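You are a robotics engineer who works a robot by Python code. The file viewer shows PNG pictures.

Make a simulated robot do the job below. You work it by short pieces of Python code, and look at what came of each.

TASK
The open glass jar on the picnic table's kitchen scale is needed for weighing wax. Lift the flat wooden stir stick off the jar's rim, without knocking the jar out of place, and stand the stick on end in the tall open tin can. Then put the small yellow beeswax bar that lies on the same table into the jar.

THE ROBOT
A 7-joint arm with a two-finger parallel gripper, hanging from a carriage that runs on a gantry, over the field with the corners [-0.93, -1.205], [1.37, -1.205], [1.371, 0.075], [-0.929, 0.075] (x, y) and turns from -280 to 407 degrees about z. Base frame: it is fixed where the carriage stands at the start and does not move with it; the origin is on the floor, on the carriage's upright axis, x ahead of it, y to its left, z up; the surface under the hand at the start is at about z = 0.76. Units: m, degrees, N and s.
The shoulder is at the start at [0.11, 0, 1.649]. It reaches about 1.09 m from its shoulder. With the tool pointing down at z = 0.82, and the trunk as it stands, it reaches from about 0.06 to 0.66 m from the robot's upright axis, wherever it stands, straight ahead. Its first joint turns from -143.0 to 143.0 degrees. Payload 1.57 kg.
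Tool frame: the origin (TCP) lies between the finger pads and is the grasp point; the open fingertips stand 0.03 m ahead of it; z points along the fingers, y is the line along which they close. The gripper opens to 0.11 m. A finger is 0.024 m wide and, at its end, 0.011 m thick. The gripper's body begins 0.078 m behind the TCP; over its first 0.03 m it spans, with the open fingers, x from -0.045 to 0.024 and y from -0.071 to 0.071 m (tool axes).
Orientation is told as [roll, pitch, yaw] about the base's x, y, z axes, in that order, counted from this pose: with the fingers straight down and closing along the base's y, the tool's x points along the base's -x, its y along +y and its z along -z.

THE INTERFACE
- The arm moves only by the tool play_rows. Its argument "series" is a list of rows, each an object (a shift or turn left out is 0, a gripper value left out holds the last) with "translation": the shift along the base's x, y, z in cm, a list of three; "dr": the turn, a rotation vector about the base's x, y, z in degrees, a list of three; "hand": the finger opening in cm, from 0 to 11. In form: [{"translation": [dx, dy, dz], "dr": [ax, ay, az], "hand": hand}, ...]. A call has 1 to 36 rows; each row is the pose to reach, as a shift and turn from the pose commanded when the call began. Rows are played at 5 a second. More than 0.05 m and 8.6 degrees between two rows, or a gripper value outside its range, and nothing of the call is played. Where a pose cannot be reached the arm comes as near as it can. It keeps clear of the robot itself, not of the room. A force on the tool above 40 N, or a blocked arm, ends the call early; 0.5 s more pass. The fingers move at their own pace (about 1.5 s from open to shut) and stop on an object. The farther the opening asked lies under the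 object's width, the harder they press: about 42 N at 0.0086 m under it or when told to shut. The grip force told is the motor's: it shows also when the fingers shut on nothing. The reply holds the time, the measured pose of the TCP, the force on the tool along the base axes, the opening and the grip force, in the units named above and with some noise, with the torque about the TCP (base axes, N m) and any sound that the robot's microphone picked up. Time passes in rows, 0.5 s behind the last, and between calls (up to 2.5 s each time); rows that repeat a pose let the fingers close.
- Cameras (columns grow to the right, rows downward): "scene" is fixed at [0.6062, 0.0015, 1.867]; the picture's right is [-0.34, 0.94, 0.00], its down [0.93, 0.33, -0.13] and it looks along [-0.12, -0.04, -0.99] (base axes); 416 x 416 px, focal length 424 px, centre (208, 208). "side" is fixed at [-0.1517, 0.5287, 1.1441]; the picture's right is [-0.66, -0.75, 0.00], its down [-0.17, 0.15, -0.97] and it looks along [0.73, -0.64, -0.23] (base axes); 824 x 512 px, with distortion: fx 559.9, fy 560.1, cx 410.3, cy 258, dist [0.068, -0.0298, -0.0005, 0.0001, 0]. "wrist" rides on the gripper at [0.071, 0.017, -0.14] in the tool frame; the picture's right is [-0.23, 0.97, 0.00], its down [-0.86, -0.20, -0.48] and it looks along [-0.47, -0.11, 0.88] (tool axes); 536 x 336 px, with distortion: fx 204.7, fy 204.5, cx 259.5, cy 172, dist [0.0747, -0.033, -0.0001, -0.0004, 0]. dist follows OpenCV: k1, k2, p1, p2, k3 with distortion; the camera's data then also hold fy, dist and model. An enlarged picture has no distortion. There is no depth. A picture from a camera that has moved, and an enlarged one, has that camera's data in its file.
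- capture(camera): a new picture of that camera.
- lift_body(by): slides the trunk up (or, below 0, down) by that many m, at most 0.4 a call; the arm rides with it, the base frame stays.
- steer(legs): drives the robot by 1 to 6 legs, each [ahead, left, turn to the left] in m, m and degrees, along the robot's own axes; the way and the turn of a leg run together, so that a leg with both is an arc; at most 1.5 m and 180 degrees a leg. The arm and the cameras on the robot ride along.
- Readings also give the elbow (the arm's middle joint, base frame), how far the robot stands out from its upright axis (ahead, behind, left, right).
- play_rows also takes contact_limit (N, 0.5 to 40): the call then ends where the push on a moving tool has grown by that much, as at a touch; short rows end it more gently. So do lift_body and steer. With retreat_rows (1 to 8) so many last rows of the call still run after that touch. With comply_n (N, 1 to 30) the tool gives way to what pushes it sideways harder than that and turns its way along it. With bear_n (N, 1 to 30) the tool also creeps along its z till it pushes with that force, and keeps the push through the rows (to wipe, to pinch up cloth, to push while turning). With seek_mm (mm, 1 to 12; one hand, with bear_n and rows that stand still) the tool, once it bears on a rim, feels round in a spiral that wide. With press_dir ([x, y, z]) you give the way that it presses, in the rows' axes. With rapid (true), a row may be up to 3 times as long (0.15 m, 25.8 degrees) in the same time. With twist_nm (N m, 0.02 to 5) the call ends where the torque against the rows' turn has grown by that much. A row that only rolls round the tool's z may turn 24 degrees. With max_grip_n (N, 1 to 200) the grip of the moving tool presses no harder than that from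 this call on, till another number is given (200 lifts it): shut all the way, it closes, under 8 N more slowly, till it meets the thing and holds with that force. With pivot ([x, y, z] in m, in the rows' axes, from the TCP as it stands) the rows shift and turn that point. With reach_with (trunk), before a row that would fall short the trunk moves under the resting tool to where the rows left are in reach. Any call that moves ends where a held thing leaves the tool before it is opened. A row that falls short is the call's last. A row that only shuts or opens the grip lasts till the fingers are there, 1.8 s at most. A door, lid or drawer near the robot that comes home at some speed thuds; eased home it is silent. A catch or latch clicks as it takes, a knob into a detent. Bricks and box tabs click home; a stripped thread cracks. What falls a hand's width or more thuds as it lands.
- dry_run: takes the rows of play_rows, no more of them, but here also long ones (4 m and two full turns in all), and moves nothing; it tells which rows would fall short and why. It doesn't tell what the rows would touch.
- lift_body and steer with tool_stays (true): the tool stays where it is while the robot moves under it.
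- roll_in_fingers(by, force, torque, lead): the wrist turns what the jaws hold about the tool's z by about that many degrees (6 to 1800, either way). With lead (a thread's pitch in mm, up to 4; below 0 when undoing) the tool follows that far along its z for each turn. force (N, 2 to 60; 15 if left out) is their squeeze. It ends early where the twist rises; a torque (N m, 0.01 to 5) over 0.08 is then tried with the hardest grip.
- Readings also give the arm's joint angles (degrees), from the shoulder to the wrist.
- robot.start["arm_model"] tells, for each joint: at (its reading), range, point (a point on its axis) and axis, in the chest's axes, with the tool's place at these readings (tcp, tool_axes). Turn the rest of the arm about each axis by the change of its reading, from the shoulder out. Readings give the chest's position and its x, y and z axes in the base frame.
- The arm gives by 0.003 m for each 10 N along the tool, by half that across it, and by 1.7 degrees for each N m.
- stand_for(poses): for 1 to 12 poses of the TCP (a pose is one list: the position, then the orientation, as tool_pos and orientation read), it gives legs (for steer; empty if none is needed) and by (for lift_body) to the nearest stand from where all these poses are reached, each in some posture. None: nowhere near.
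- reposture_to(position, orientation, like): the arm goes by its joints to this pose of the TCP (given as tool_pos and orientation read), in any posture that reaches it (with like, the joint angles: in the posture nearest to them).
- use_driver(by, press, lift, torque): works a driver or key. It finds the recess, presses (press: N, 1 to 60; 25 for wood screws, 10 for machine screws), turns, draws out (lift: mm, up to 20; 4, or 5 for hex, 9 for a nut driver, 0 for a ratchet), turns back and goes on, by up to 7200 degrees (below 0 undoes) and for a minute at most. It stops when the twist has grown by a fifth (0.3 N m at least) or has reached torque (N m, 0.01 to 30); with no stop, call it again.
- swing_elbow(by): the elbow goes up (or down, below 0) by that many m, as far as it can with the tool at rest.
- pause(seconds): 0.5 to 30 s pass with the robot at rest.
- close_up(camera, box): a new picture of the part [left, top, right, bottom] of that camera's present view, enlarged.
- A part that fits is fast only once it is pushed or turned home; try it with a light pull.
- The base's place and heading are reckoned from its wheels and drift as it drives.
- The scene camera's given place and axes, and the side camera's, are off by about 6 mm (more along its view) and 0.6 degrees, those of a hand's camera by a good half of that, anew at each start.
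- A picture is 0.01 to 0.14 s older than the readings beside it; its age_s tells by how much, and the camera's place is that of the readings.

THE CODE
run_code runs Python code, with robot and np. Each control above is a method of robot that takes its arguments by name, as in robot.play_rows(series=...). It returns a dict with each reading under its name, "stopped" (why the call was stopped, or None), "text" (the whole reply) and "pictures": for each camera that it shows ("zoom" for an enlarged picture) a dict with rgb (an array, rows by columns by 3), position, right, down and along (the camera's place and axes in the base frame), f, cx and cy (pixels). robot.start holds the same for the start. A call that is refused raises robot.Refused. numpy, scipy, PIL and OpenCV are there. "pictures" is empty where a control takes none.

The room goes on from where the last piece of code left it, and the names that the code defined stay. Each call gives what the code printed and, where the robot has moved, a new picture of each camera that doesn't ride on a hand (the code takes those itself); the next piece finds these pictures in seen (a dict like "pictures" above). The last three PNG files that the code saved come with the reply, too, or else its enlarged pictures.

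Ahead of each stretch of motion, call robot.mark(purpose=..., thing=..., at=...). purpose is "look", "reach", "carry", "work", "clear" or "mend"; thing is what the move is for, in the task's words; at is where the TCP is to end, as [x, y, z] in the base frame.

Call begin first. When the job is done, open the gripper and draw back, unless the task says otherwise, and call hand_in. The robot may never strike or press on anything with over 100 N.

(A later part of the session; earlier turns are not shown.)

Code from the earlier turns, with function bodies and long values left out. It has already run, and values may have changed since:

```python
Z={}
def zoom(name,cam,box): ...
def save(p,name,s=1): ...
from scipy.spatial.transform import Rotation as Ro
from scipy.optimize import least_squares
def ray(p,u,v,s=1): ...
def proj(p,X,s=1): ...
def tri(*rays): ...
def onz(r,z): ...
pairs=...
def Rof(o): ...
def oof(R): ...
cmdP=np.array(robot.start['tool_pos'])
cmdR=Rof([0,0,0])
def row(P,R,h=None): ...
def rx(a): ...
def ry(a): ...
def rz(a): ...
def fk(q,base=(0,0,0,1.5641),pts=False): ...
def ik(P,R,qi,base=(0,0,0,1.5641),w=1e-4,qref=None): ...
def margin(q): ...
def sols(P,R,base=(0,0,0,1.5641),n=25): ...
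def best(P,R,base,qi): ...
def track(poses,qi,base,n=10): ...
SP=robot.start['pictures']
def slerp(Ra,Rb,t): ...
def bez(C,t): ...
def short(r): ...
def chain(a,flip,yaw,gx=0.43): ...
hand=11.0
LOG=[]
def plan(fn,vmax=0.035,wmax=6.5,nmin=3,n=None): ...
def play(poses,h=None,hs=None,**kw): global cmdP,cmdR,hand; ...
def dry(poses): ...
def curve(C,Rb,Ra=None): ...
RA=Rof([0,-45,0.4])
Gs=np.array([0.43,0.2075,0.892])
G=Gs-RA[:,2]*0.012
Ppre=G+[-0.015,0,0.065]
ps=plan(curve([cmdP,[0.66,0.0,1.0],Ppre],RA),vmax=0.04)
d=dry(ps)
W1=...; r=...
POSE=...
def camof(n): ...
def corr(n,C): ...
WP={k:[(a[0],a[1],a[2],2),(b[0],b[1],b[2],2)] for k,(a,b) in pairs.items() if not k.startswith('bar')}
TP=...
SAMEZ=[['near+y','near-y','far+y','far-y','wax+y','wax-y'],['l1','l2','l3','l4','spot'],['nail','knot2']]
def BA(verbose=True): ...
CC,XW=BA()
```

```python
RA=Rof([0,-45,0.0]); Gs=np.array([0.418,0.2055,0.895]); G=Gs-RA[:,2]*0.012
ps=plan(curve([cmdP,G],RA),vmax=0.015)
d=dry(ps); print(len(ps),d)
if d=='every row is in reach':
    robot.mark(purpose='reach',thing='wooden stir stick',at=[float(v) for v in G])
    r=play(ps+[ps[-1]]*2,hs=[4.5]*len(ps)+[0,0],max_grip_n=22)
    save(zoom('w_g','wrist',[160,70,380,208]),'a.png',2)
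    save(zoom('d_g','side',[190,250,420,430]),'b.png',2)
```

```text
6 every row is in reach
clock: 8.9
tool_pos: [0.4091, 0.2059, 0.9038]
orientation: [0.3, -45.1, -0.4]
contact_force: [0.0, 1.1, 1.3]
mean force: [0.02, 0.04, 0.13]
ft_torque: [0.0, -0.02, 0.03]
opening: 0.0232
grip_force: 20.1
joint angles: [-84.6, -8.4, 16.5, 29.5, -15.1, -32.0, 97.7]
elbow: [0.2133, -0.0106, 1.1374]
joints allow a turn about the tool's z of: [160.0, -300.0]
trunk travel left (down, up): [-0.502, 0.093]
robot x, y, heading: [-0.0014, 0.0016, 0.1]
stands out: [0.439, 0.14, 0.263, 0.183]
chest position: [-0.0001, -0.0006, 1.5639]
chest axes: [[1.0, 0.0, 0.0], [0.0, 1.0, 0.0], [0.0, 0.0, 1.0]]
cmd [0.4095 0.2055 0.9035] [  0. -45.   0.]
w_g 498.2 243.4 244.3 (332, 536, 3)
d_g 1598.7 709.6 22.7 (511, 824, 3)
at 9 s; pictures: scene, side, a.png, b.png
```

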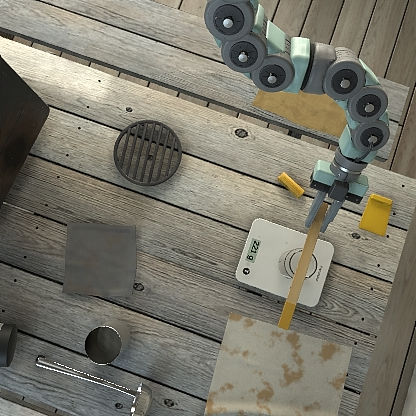

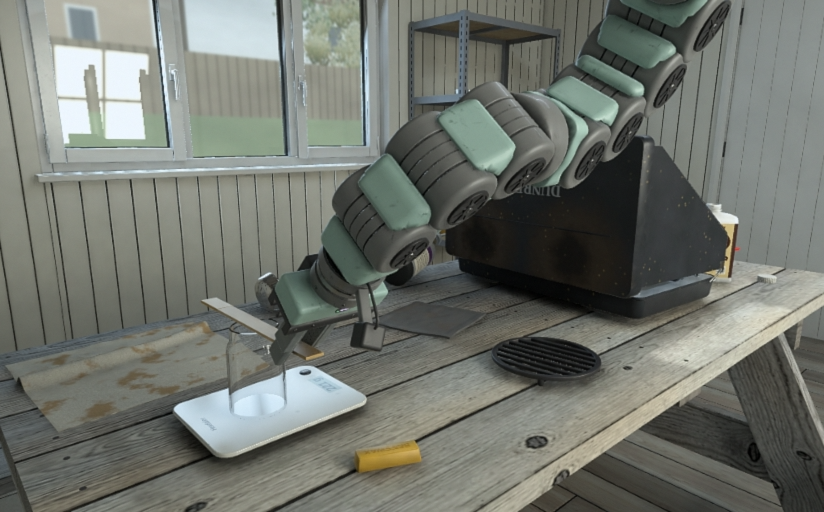

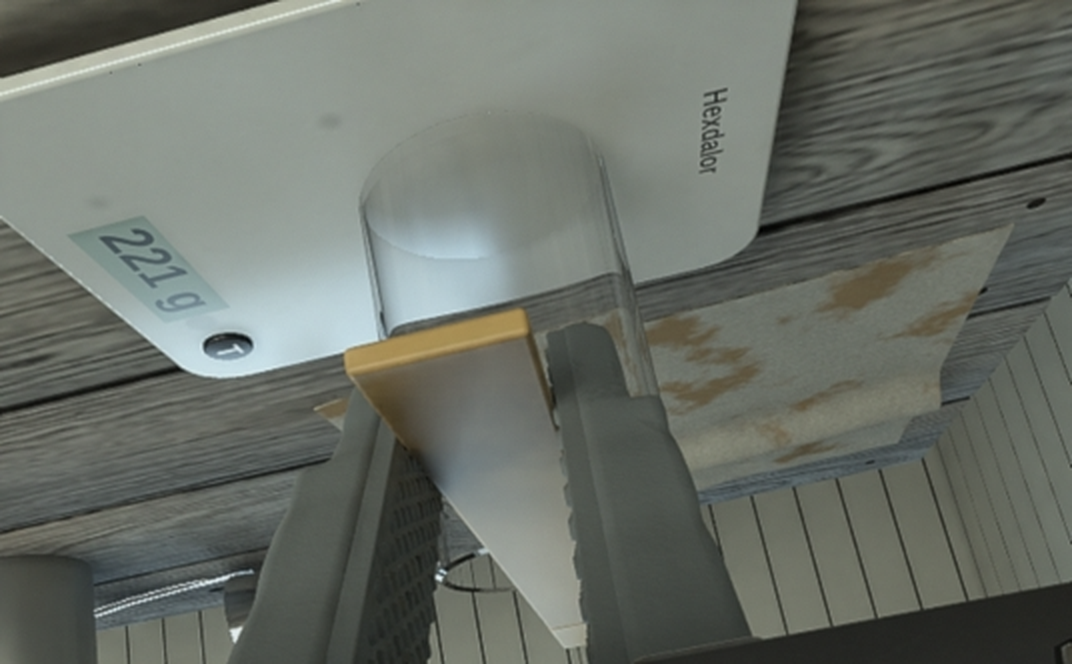

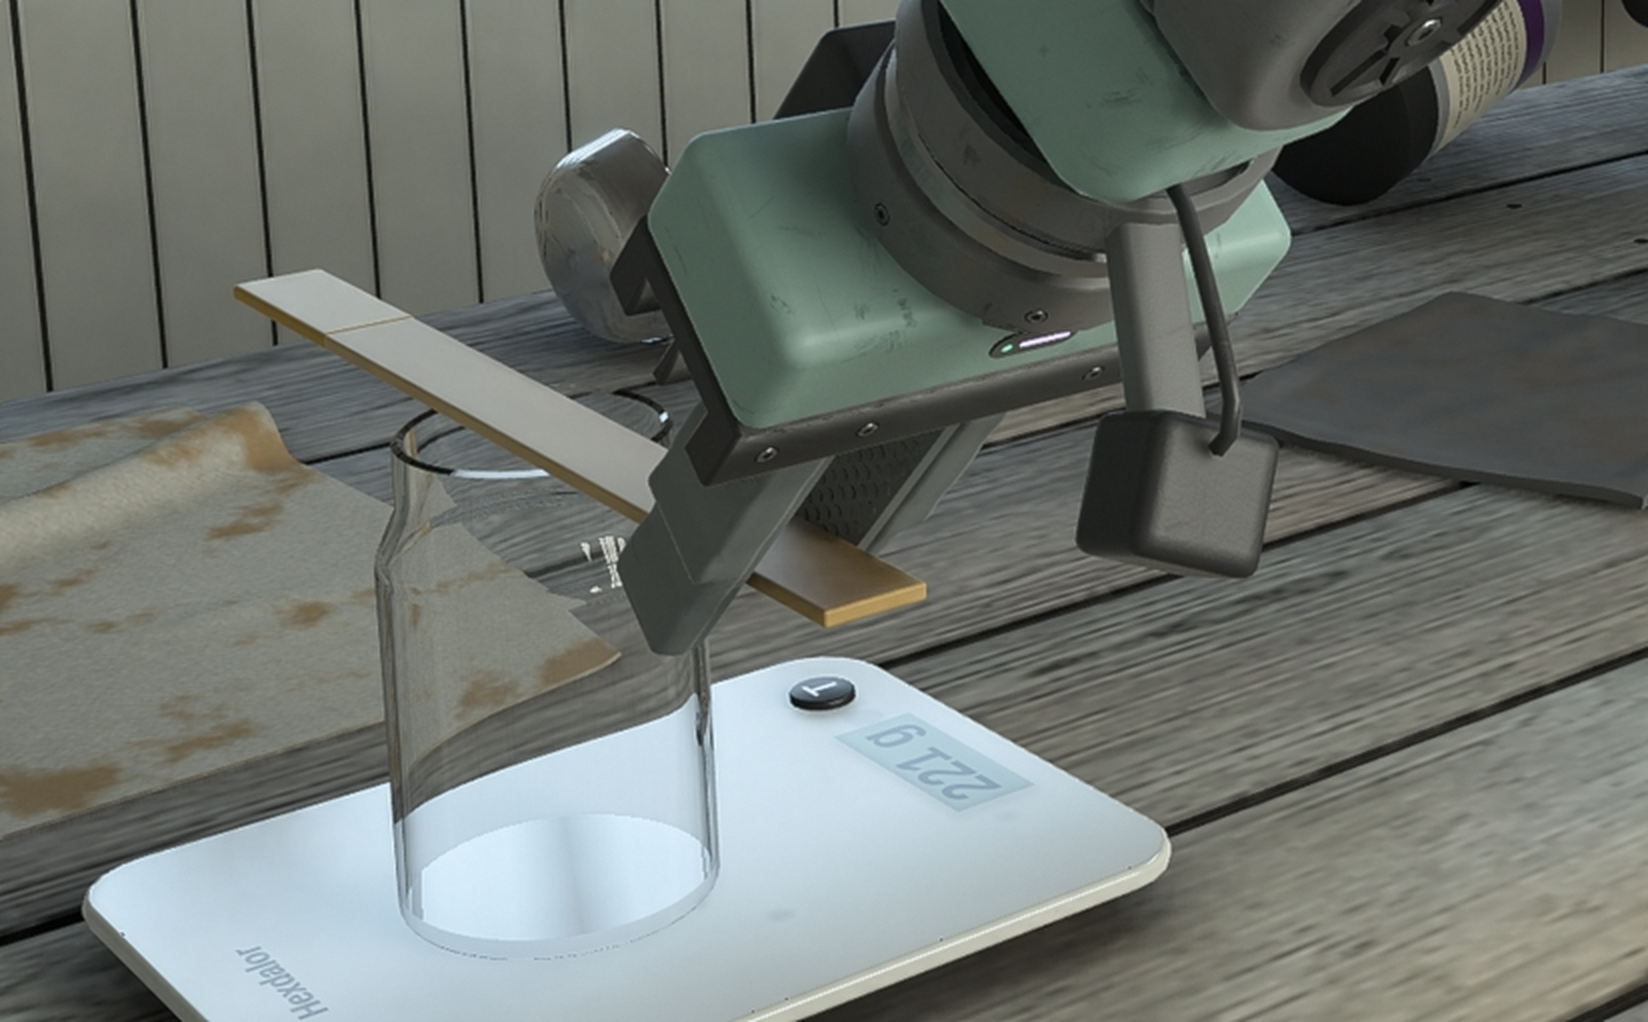

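```python
Pg=np.array(r['tool_pos']); Rg=Rof(r['orientation']); POSE['g']=(Pg,Rg,r['opening'])
for k in ('far+y','far-y','near+y','near-y'): print(k,proj(corr('d_g',CC),XW[k],2),proj(corr('w_g',CC),XW[k],2))
tipT=RA.T@(np.array([0.6707,0.2061,0.8948])-G); tailT=RA.T@(np.array([0.3713,0.2057,0.8948])-G)
can=XW['canrim'].copy(); jar=XW['jarrim'].copy()
def sm(t,a,b): 
    u=np.clip((t-a)/(b-a),0,1); return u*u*(3-2*u)
def carry(yaw):
    RB=Rof([0,56,yaw]); u=np.array([np.cos(np.radians(yaw)),np.sin(np.radians(yaw)),0])
    B=can+u*0.008+[0,0,0.03]-RB@tipT
    C=[G,G+[0,0,0.16],B+[-0.12,0.10,0.03],B]
    return (lambda t:(bez(C,t),slerp(RA,RB,sm(t,0.06,1.0)))),B,RB
for yaw in (120,130,140,150):
    fn,B,RB=carry(yaw); ps=plan(fn,vmax=0.03,wmax=7.0)
    print(yaw,len(ps),B,dry((ps+[(B+[0,0,-0.07],RB),(B+[0,0,-0.145],RB),(B+[0,0,-0.145]-RB[:,2]*0.08,RB)])[-36:]))
fn,B,RB=carry(135); ps=plan(fn,vmax=0.03,wmax=7.0)
for P,R in ps[::2]: print(P,P+R@tipT)
```

```text
far+y [233.0551 286.8794] [628.8922 635.0899]
far-y [317.5921 271.0459] [573.0581 645.4501]
near+y [827.9849 612.2362] [538.0222 326.3484]
near-y [927.5764 583.7758] [359.9817 366.3468]
120 32 [ 0.8107 -0.1015  1.1555] every row is in reach
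130 33 [ 0.8012 -0.108   1.1555] every row is in reach
140 34 [ 0.7929 -0.1161  1.1555] every row is in reach
150 35 [ 0.7862 -0.1255  1.1555] every row is in reach
[0.4095 0.2055 0.9046] [0.6707 0.2061 0.8959]
[0.41   0.2051 0.9159] [0.6712 0.2057 0.9072]
[0.4149 0.2012 0.9427] [0.676  0.2025 0.9336]
[0.431  0.1881 0.9818] [0.6912 0.2039 0.9643]
[0.4584 0.1657 1.0208] [0.7125 0.2117 0.9808]
[0.4858 0.1433 1.049 ] [0.7274 0.2158 0.9803]
[0.513  0.1212 1.0712] [0.7364 0.2126 0.9711]
[0.5402 0.099  1.0899] [0.7411 0.2007 0.9572]
[0.568  0.0763 1.1062] [0.7431 0.1791 0.9417]
[0.5967 0.0528 1.1205] [0.7443 0.1475 0.9267]
[0.6267 0.0283 1.1331] [0.7466 0.106  0.9143]
[0.6586 0.0022 1.144 ] [0.7522 0.055  0.9059]
[ 0.6938 -0.0268  1.1531] [ 0.7642 -0.0052  0.9023]
[ 0.7338 -0.0596  1.1591] [ 0.7859 -0.072   0.9033]
[ 0.7675 -0.0875  1.1597] [ 0.811  -0.1214  0.9043]
[ 0.788  -0.1045  1.1574] [ 0.8292 -0.1454  0.9026]
[ 0.7962 -0.1113  1.1557] [ 0.837  -0.153   0.9009]
at 9 s; pictures: scene, side
```

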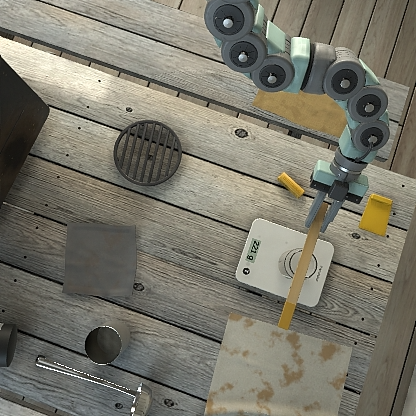

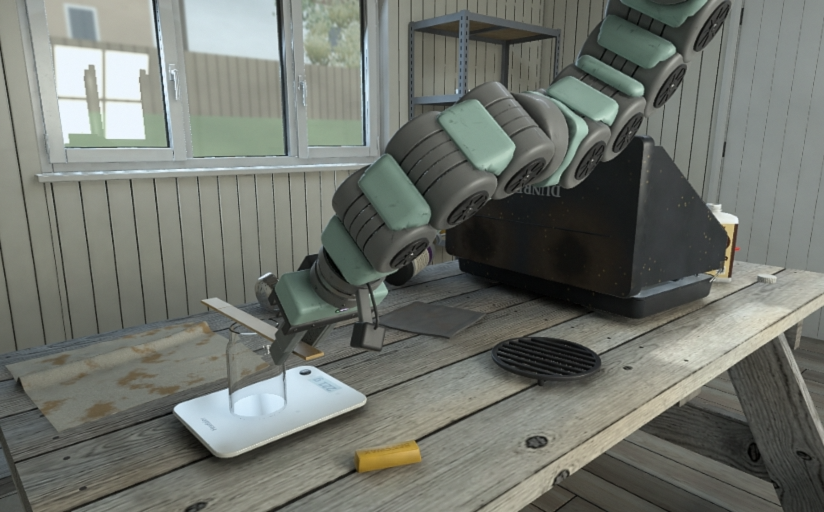

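```python
yaw=130; fn,B,RB=carry(yaw); ps=plan(fn,vmax=0.03,wmax=7.0)
uL=np.array([np.cos(np.radians(yaw)),np.sin(np.radians(yaw)),0])
Pend=np.r_[can[:2],0.761]+uL*0.014-RB@tipT
robot.mark(purpose='carry',thing='wooden stir stick',at=[float(v) for v in Pend])
r=play(ps)
Ph=np.array(r['tool_pos']);Rh=Rof(r['orientation']);POSE['h']=(Ph,Rh,r['opening'])
save(zoom('d_h','side',[230,100,470,330]),'a.png',2)
save(zoom('s_h','scene',[60,295,180,415]),'b.png',2)
save(zoom('w_h','wrist',[190,130,330,217]),'c.png',2)
for n in ('d_h','s_h','w_h'): print(n,'tip',proj(corr(n,CC),Ph+Rh@tipT,2),'tail',proj(corr(n,CC),Ph+Rh@tailT,2),'can',proj(corr(n,CC),can,2))
```

```text
clock: 16.1
tool_pos: [0.8011, -0.1088, 1.1549]
orientation: [0.1, 55.9, 130.0]
contact_force: [-0.4, -0.1, 0.4]
ft_torque: [-0.01, -0.04, 0.0]
opening: 0.0232
grip_force: 20.4
joint angles: [-6.3, 12.4, -3.4, 19.5, -51.2, -27.0, -129.4]
elbow: [0.446, 0.0647, 1.2435]
joints allow a turn about the tool's z of: [300.0, -40.0]
trunk travel left (down, up): [-0.502, 0.093]
robot x, y, heading: [-0.0014, 0.0016, 0.1]
stands out: [0.838, 0.14, 0.152, 0.147]
chest position: [-0.0001, -0.0006, 1.5639]
chest axes: [[1.0, 0.0, 0.0], [0.0, 1.0, 0.0], [0.0, 0.0, 1.0]]
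cmd [ 0.8012 -0.108   1.1555] [ -0.  56. 130.]
d_h 1250.1 545.2 350.4 (511, 824, 3)
s_h 1469.5 513.1 -301.6 (416, 416, 3)
w_h 782.6 265.8 160.0 (332, 536, 3)
d_h tip [784.0496 664.0075] tail [730.9367  32.3855] can [788.0746 719.2494]
s_h tip [300.1161 354.53  ] tail [231.1248 513.8759] can [299.0762 349.3141]
w_h tip [703.762  559.1598] tail [453.1938  84.5954] can [706.1377 565.8627]
at 16 s; pictures: scene, side, a.png, b.png, c.png
```

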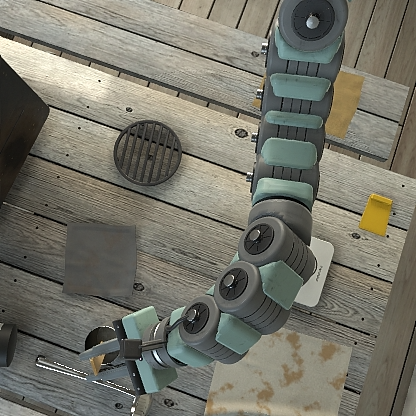

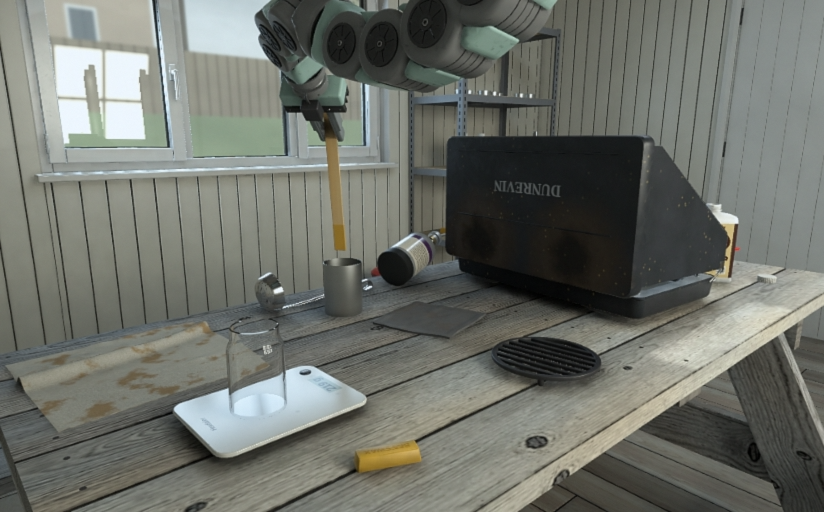

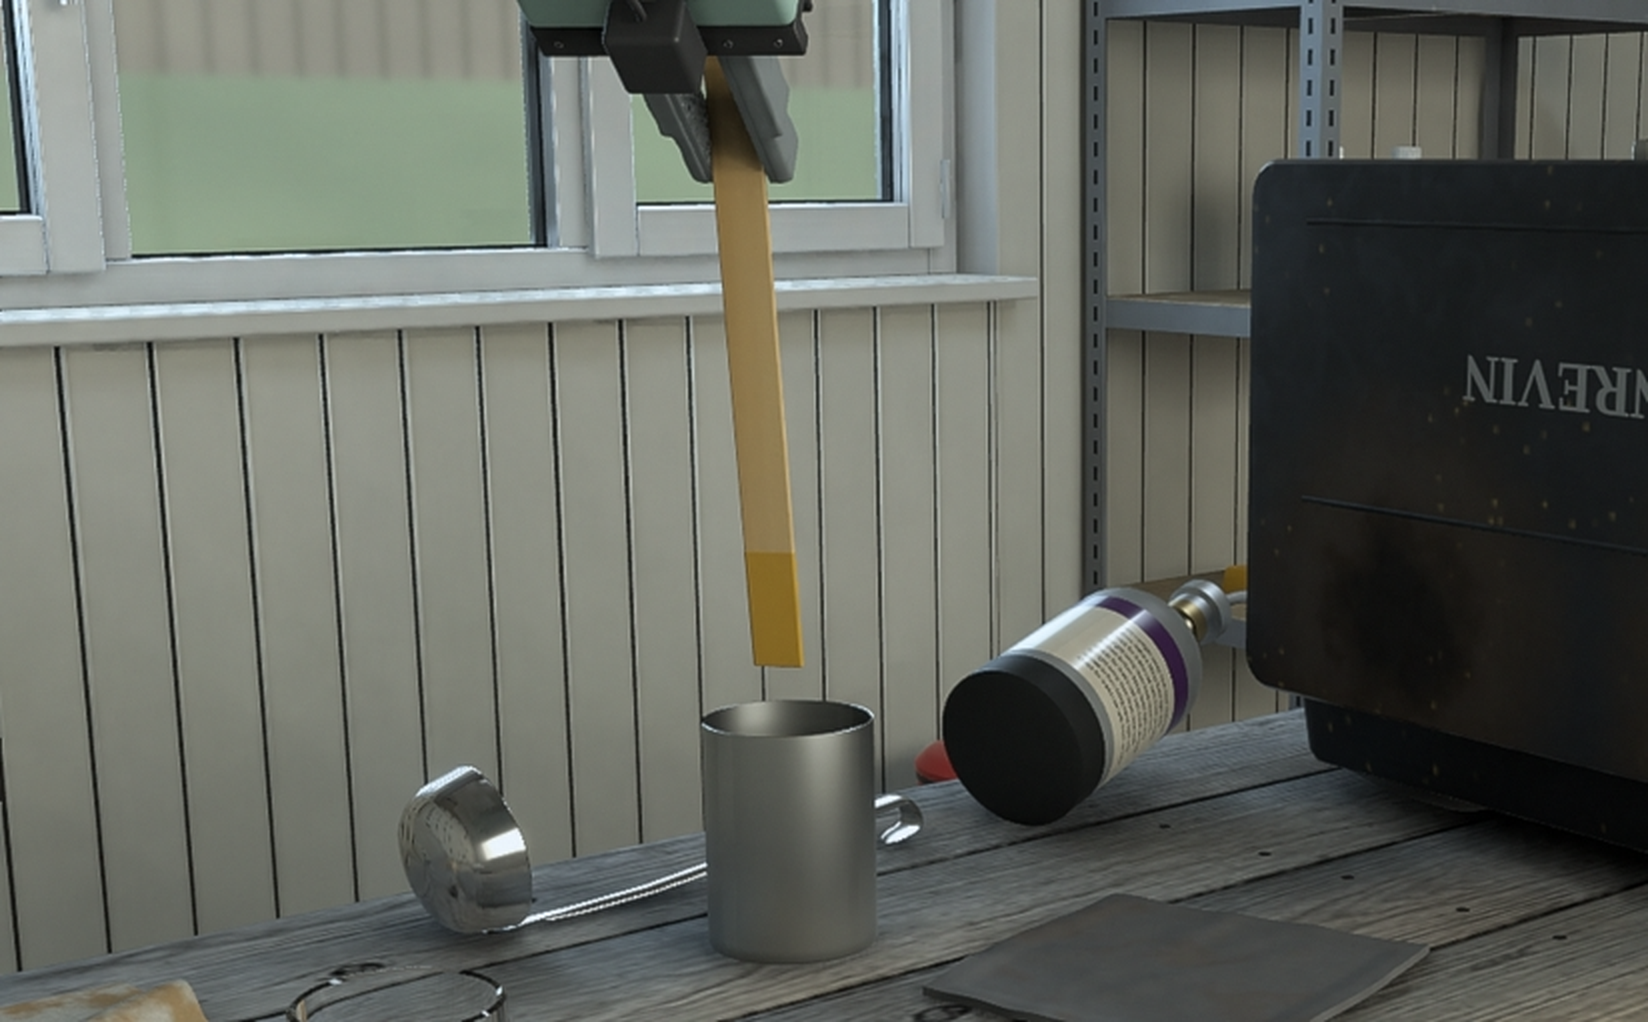

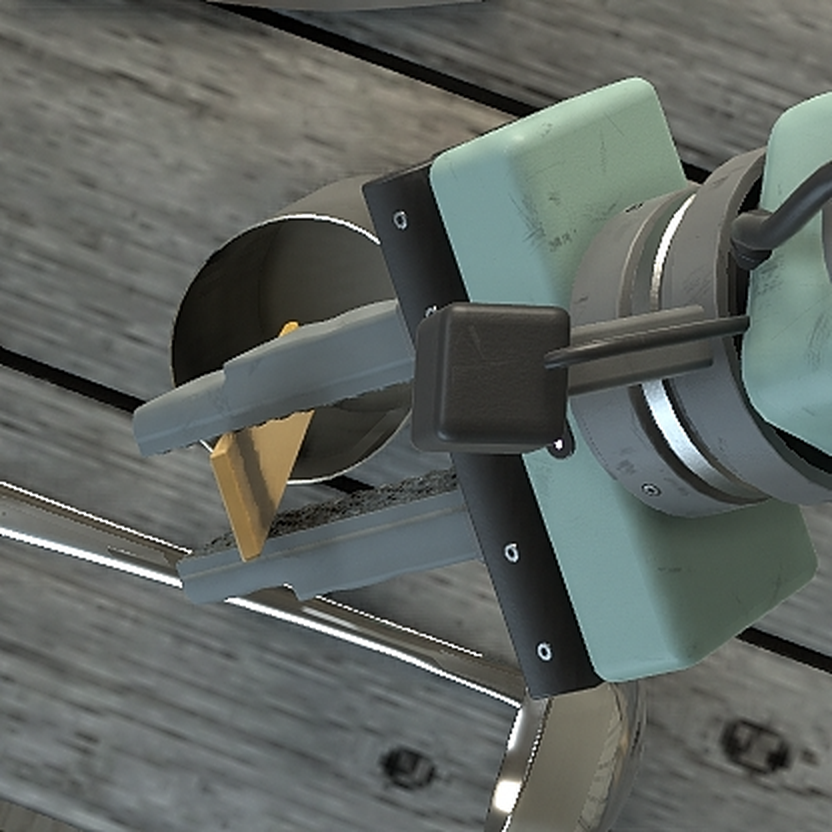

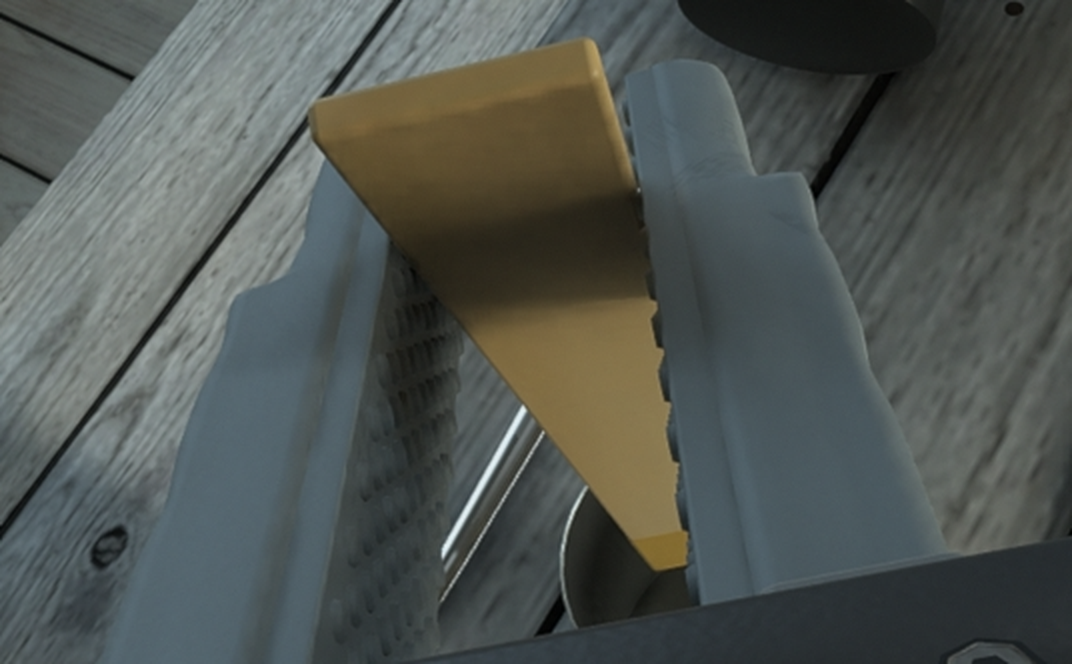

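```python
X,e=tri(ray(corr('d_h',CC),803,667,2),ray(corr('s_h',CC),297,322,2),ray(corr('w_h',CC),655,571,2))
print(X,e,'tool',Rh.T@(X-Ph),'was',tipT)
nT=RA.T@np.array([0,0,1.])
tipT2=Rh.T@(X-Ph)+[0,0.012,0]-nT*0.002; print(tipT2,Ph+Rh@tipT2-can,(Rh@(tipT2-tipT))@uL)
# can rim radius
for u,v in ((172,430),(616,412),(402,191),(385,651)):
    Q=onz(ray(corr('scan',CC),u,v,2),can[2]); print(np.linalg.norm(Q-can))
Q=onz(ray(corr('w_h',CC),560,565,2),can[2]); print('wrist',np.linalg.norm(Q-can))
save(zoom('djar2','side',[205,305,315,375]),'a.png',2)
```

```text
[ 0.8363 -0.1549  0.8984] [0.0074, 0.008, 0.015] tool [-0.1799  0.0024  0.1917] was [-0.1785  0.0006  0.1908]
[-0.1785  0.0144  0.1931] [-0.0151 -0.0048  0.0281] -0.001924640175757361
0.04177084062113548
0.0420677727520989
0.04218779061136064
0.041974109710702395
wrist 0.04177391297280224
djar2 4098.3 1503.9 -341.4 (511, 824, 3)
at 16 s; pictures: a.png
```

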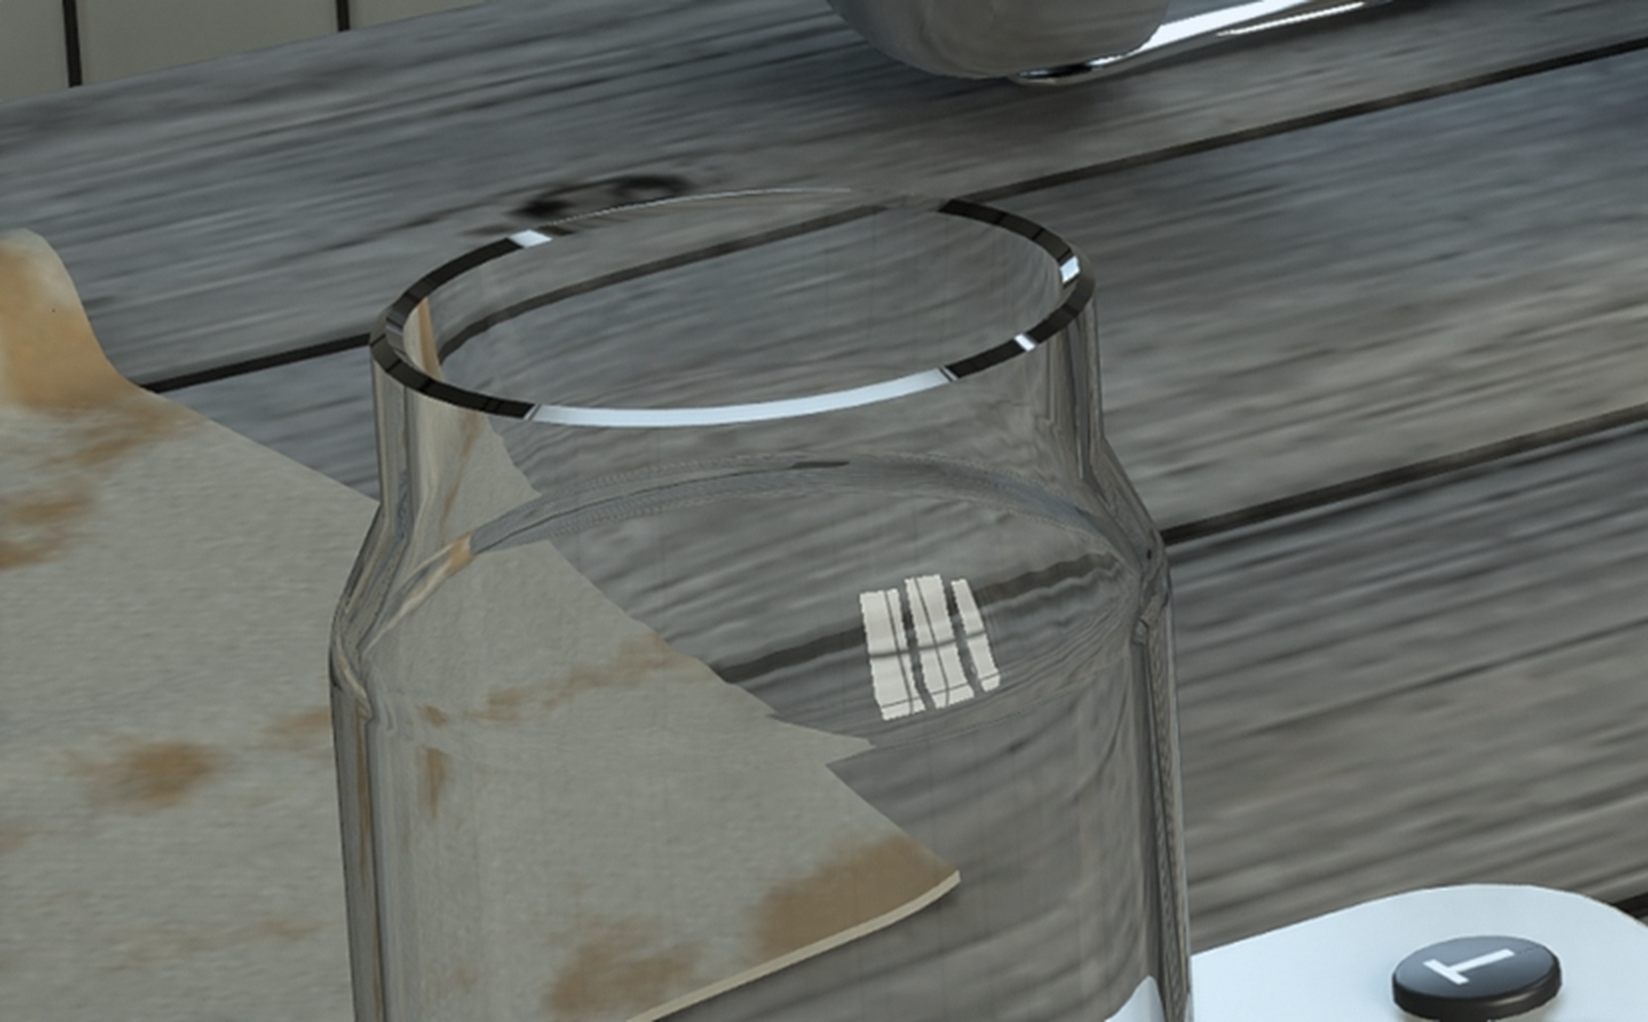

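```python
X1,e1=tri(ray(corr('d_h',CC),803,667,2),ray(corr('s_h',CC),297,322,2))
X2,e2=tri(ray(corr('d_h',CC),754,665,2),ray(corr('w_h',CC),655,571,2))
print(X1,e1,Rh.T@(X1-Ph));print(X2,e2,Rh.T@(X2-Ph))
tipT2=Rh.T@((X1+X2)/2-Ph)-nT*0.002; print(tipT2,tipT,Ph+Rh@tipT2-can,(Rh@(tipT2-tipT))@uL)
```

```text
[ 0.8288 -0.1586  0.8993] [0.0001, 0.0001] [-0.1803  0.0104  0.1896]
[ 0.8479 -0.1442  0.8994] [0.0009, 0.0009] [-0.1795 -0.0134  0.1906]
[-0.1785 -0.0015  0.1915] [-0.1785  0.0006  0.1908] [-0.0038  0.0063  0.029 ] -0.0006091466829296261
at 16 s; pictures: none, as the robot has not moved
```

```python
Pend=np.r_[can[:2],0.7585]+uL*0.0145-RB@tipT2
P1=Pend+[0,0,0.009]
ps=plan(curve([cmdP,P1],RB),vmax=0.02); print(len(ps),dry(ps+[(Pend,RB)]))
robot.mark(purpose='carry',thing='wooden stir stick',at=[float(v) for v in Pend])
r=play(ps)
if not r['stopped']:
    r=play([(P1+(Pend-P1)*t,RB) for t in np.linspace(0,1,8)[1:]],contact_limit=2.5)
Pl=np.array(r['tool_pos']);Rl=Rof(r['orientation']);print('tip',Pl+Rl@tipT2)
save(zoom('d_l','side',[250,150,450,330]),'a.png',2)
save(zoom('s_l','scene',[65,300,155,390]),'b.png',2)
save(zoom('w_l','wrist',[190,130,330,217]),'c.png',2)
```

```text
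9 every row is in reach
clock: 18.2
tool_pos: [0.7949, -0.1045, 1.0235]
orientation: [0.0, 56.1, 130.0]
contact_force: [1.1, -0.4, 0.0]
ft_torque: [-0.02, -0.04, 0.0]
opening: 0.0232
grip_force: 20.3
joint angles: [-8.2, 12.0, -1.3, 13.4, -54.1, -21.7, -108.0]
elbow: [0.4327, 0.0563, 1.1963]
joints allow a turn about the tool's z of: [280.0, -60.0]
trunk travel left (down, up): [-0.502, 0.093]
robot x, y, heading: [-0.0014, 0.0016, 0.1]
stands out: [0.831, 0.14, 0.146, 0.143]
chest position: [-0.0001, -0.0006, 1.5639]
chest axes: [[1.0, 0.0, 0.0], [0.0, 1.0, 0.0], [0.0, 0.0, 1.0]]
cmd [ 0.795  -0.1039  1.0226] [  0.  56. 130.]
clock: 19.9
tool_pos: [0.7959, -0.1044, 1.0204]
orientation: [0.0, 55.9, 130.1]
contact_force: [-0.1, -0.6, -0.1]
ft_torque: [-0.02, -0.03, -0.01]
opening: 0.0232
grip_force: 20.5
joint angles: [-8.3, 12.2, -1.1, 13.0, -54.2, -21.5, -107.2]
elbow: [0.4331, 0.0578, 1.195]
joints allow a turn about the tool's z of: [270.0, -70.0]
trunk travel left (down, up): [-0.502, 0.093]
robot x, y, heading: [-0.0014, 0.0016, 0.1]
stands out: [0.833, 0.14, 0.146, 0.142]
chest position: [0.0, -0.0006, 1.5638]
chest axes: [[1.0, 0.0, 0.0001], [0.0, 1.0, 0.0], [-0.0001, 0.0, 1.0]]
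stopped in row 6: the force on the tool changed by as much as was asked; the commanded pose now lies on the row's line, as far along as the tool got
cmd [ 0.7959 -0.1044  1.0204] [  0.   55.9 130.1]
tip [ 0.8347 -0.1482  0.7652]
d_l 1593.7 582.4 306.3 (511, 824, 3)
s_l 1959.4 661.0 -425.2 (416, 416, 3)
w_l 782.6 265.8 160.0 (332, 536, 3)
at 20 s; pictures: scene, side, a.png, b.png, c.png
```

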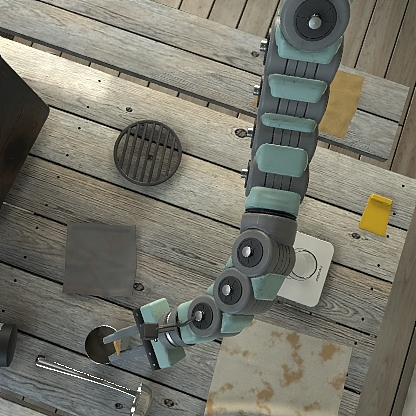

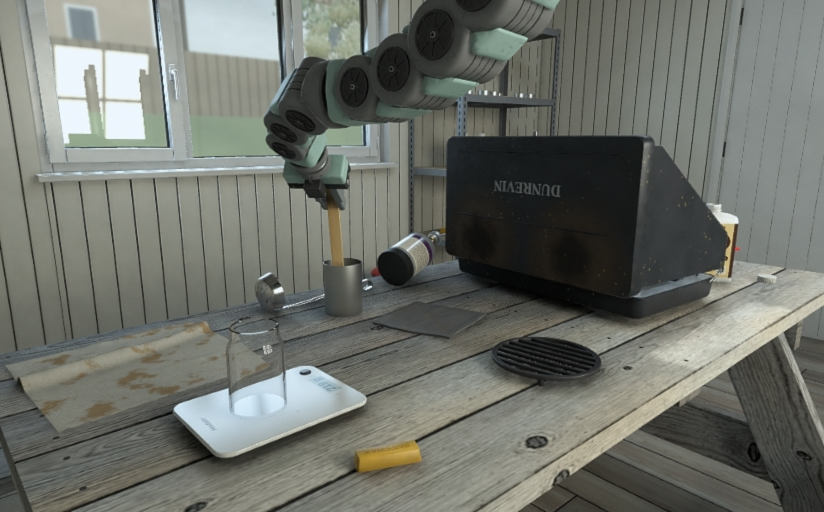

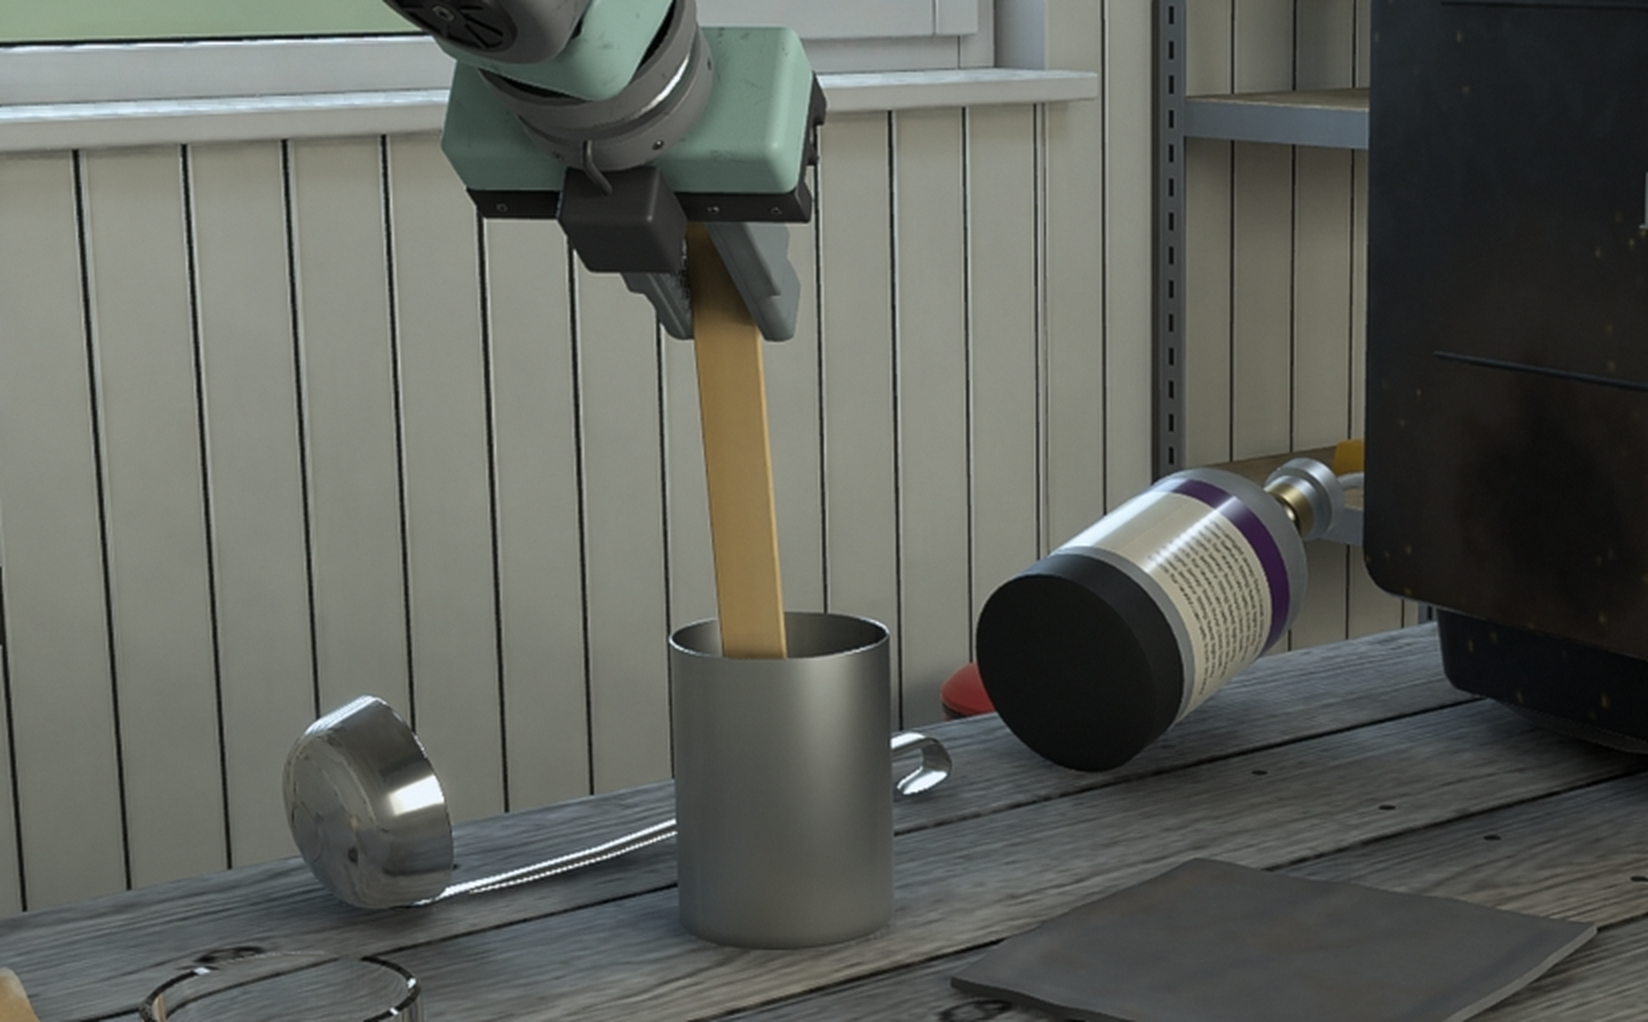

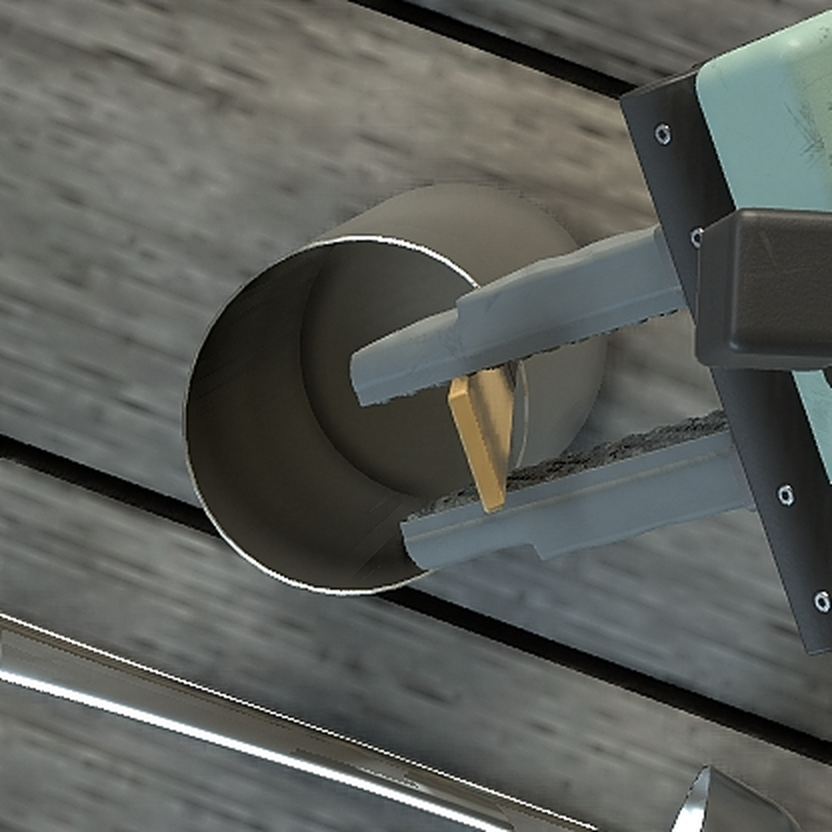

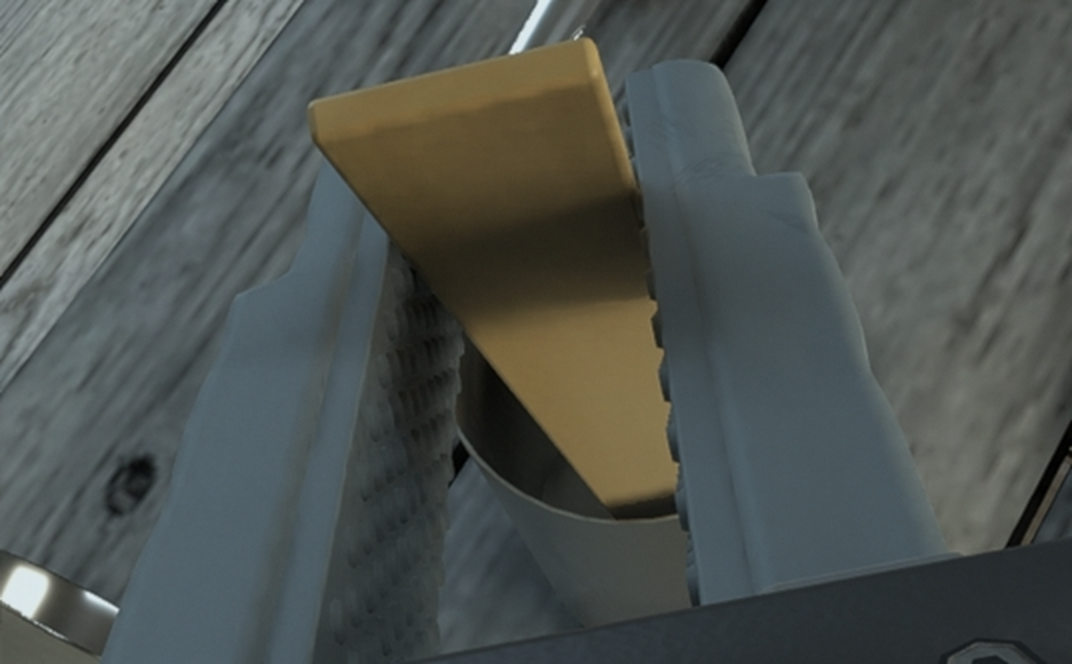

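```python
barC=np.array([0.324,0.1397,0.7575]); barH=66.2; barL=0.0777
def bargrasp(head,a,flip,inset=0.014,gap=0.0025):
    R=Rof([0,-a,head])@(rz(np.pi) if flip else np.eye(3))
    s=np.array([np.cos(np.radians(head)),np.sin(np.radians(head)),0])
    corner=barC-s*(barL/2-inset)+[0,0,gap]
    return corner-R@np.array([-0.012 if flip else 0.012,0,0.03]),R
qn=np.array(r['joint angles'])
for head in (barH,barH-180):
  for a in (55,60):
    for flip in (0,1):
        Gb,Rb=bargrasp(head,a,flip); F=rz(np.pi) if flip else np.eye(3)
        Pr=cmdP-RB[:,2]*0.07; pre=Gb+[0,0,0.06]
        ps=[(Pr,RB)]+[(bez([Pr,Pr-RB[:,2]*0.1,pre+[0,0,0.12],pre],t),slerp(RB,Rb,t)) for t in np.linspace(0,1,17)[1:]]+[(Gb,Rb)]
        RJ=Rof([0,10,head])@F; J=jar+[0,0,0.11]
        ps+=[(bez([Gb,Gb+[0,0,0.2],J+[-0.05,0,0.03],J],t),slerp(Rb,RJ,sm(t,0.05,1))) for t in np.linspace(0,1,13)[1:]]+[(jar+[0,0,0.01],RJ)]
        print(round(head),a,flip,Gb,'turn',round(np.degrees(Ro.from_matrix(Rb@RB.T).magnitude())),dry(ps))
        print('     ',[ (q.round(0).tolist(),round(margin(q))) for q in sols(Gb,Rb,n=10)[:2]])
```

```text
66 55 0 [0.3068 0.1008 0.787 ] turn 123 every row is in reach
      [([7.0, -7.0, 11.0, 18.0, 91.0, -21.0, -120.0], 50), ([20.0, -7.0, 9.0, 19.0, 80.0, -24.0, -121.0], 45)]
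66 55 1 [0.3068 0.1008 0.787 ] turn 116 row 21 (row 21: joint 3 at its end (1 is at the shoulder); short by 0.009 m and 1.0 degrees
      [([-12.0, -8.0, 13.0, 17.0, -70.0, 17.0, -121.0], 46), ([32.0, -6.0, 7.0, 19.0, -111.0, 27.0, -123.0], 37)]
66 60 0 [0.3059 0.0987 0.7854] turn 127 every row is in reach
      [([6.0, -6.0, 11.0, 15.0, -81.0, 23.0, 50.0], 49), ([-5.0, -7.0, 12.0, 15.0, 110.0, -21.0, -131.0], 41)]
66 60 1 [0.3059 0.0987 0.7854] turn 116 every row is in reach
      [([2.0, -6.0, 12.0, 15.0, 104.0, -22.0, 50.0], 49), ([66.0, -5.0, -1.0, 18.0, 40.0, -34.0, 40.0], 14)]
-114 55 0 [0.3412 0.1786 0.787 ] turn 145 row 8, 9, 10, 11, 12, 13, 14, 15, 16, 17, 18, 19, 20, 21, 22, 23, 24, 25, 26, 27, 28, 29, 30, 31 (row 8: joint 6, 7 at its end (1 is at the shoulder); short by 0.033 m and 8.0 degrees
      []
-114 55 1 [0.3412 0.1786 0.787 ] turn 64 row 16, 17, 18, 19, 24, 25, 26, 27, 28, 29, 30, 31 (row 16: the arm can't take that pose from this posture; short by 0.009 m and 1.0 degrees
      []
-114 60 0 [0.3421 0.1807 0.7854] turn 147 row 8, 9, 10, 11, 12, 13, 14, 16, 17, 18, 19, 20, 21, 22, 23, 24, 25, 26, 27, 28, 29, 30, 31 (row 8: joint 3, 7 at its end (1 is at the shoulder); short by 0.011 m and 3.0 degrees
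      []
-114 60 1 [0.3421 0.1807 0.7854] turn 64 row 15, 16, 17, 18, 19, 20, 25, 26, 27, 28, 29, 30, 31 (row 15: joint 6 at its end (1 is at the shoulder); short by 0.018 m and 2.0 degrees
      []
at 20 s; pictures: scene, side
```

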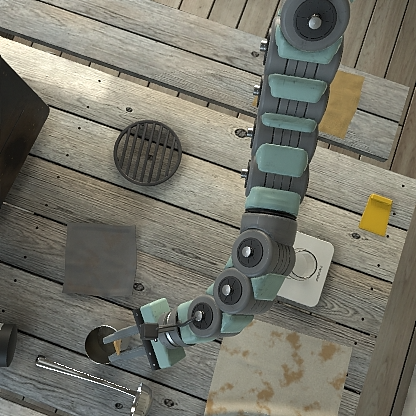

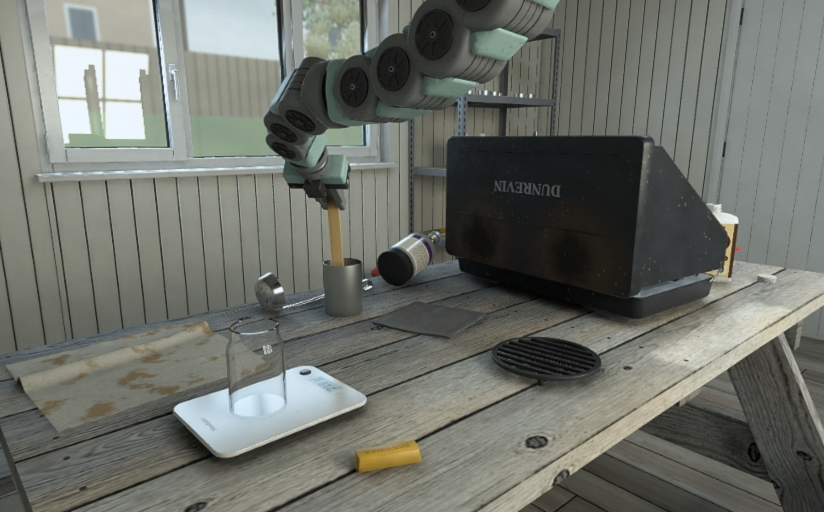

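```python
def intool(n,u,v,ps_,y):
    P,R,_=POSE[ps_]; o,d=ray(corr(n,CC),u,v,2); o=R.T@(o-P); d=R.T@d
    return o+d*(y-o[1])/d[1]
for u,v,y in ((1078,548,0.033),(1170,576,0.036),(1255,575,0.008),(1278,440,0.003)): print('cam',intool('d_g',u,v,'g',y))
for u,v,y in ((945,320,0.01),(975,245,0.01),(885,312,0.033)): print('cam',intool('dgrip',u,v,'start',y))
POSE['l']=(Pl,Rl,0.0232)
def tray(n,u,v,ps_):
    P,R,_=POSE[ps_]; o,d=ray(corr(n,CC),u,v,2); return R.T@(o-P),R.T@d
print('box',tri(tray('s_pre',522,250,'pre'),tray('d_l',585,270,'l')),tri(tray('s_pre',615,60,'pre'),tray('d_l',560,222,'l')))
# jar rim
for nm,pts in (('outer',[(369,345),(1096,275),(660,427),(790,188)]),('inner',[(402,338),(1064,277),(660,409)])):
    print(nm,[round(float(np.linalg.norm(onz(ray(corr('djar2',CC),u,v,2),jar[2])-jar)),4) for u,v in pts])
for nm,pts in (('outer',[(289,410),(623,410)]),('inner',[(303,410),(608,410)])):
    print(nm,[round(float(np.linalg.norm(onz(ray(corr('sjar',CC),u,v,2),jar[2])-jar)),4) for u,v in pts])
print('trivet',[onz(ray(corr('S0',CC),u,v),0.775) for u,v in ((148,153),(182,155),(150,120))])
print('table edge',[onz(ray(corr('S0',CC),u,v),0.758) for u,v in ((200,103),(400,173))])
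```

```text
cam [ 0.0766  0.033  -0.1425]
cam [ 0.0938  0.036  -0.1662]
cam [ 0.0919  0.008  -0.1483]
cam [ 0.0761  0.003  -0.1641]
cam [ 0.0805  0.01   -0.1383]
cam [ 0.0901  0.01   -0.1576]
cam [ 0.077   0.033  -0.1387]
box (array([-0.0466, -0.016 , -0.0855]), [0.0001, 0.0001]) (array([-0.0468, -0.0154, -0.1214]), [0.0026, 0.0026])
outer [0.0319, 0.0324, 0.031, 0.0355]
inner [0.0291, 0.0295, 0.0264]
outer [0.0319, 0.0321]
inner [0.0292, 0.0292]
trivet [array([ 0.3725, -0.2427,  0.775 ]), array([ 0.3474, -0.1567,  0.775 ]), array([ 0.2864, -0.2696,  0.775 ])]
table edge [array([ 0.1904, -0.163 ,  0.758 ]), array([0.1932, 0.4052, 0.758 ])]
at 20 s; pictures: none, as the robot has not moved
```

```python
Pr=cmdP-RB[:,2]*0.07
robot.mark(purpose='clear',thing='wooden stir stick',at=[float(v) for v in Pr])
ps=[(cmdP.copy(),cmdR)]+plan(curve([cmdP,Pr],RB),vmax=0.02)
r=play(ps,h=5.0)
save(zoom('d_r','side',[250,150,450,330]),'a.png',2)
save(zoom('s_r','scene',[65,300,155,390]),'b.png',2)
```

```text
clock: 22.2
tool_pos: [0.7557, -0.0586, 1.0583]
orientation: [0.0, 56.2, 129.9]
contact_force: [0.1, 0.6, 0.6]
ft_torque: [0.02, 0.01, 0.0]
opening: 0.0501
grip_force: 0.1
joint angles: [-12.8, 9.7, -2.9, 18.2, -55.8, -25.6, -114.6]
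elbow: [0.3962, 0.0921, 1.1886]
joints allow a turn about the tool's z of: [280.0, -60.0]
trunk travel left (down, up): [-0.502, 0.093]
robot x, y, heading: [-0.0014, 0.0016, 0.1]
stands out: [0.805, 0.14, 0.189, 0.105]
chest position: [-0.0001, -0.0005, 1.5639]
chest axes: [[1.0, 0.0, 0.0], [0.0, 1.0, 0.0001], [0.0, -0.0001, 1.0]]
cmd [ 0.7586 -0.0599  1.0595] [  0.  56. 130.]
d_r 1593.7 582.4 306.3 (511, 824, 3)
s_r 1959.4 661.0 -425.2 (416, 416, 3)
at 22 s; pictures: scene, side, a.png, b.png
```

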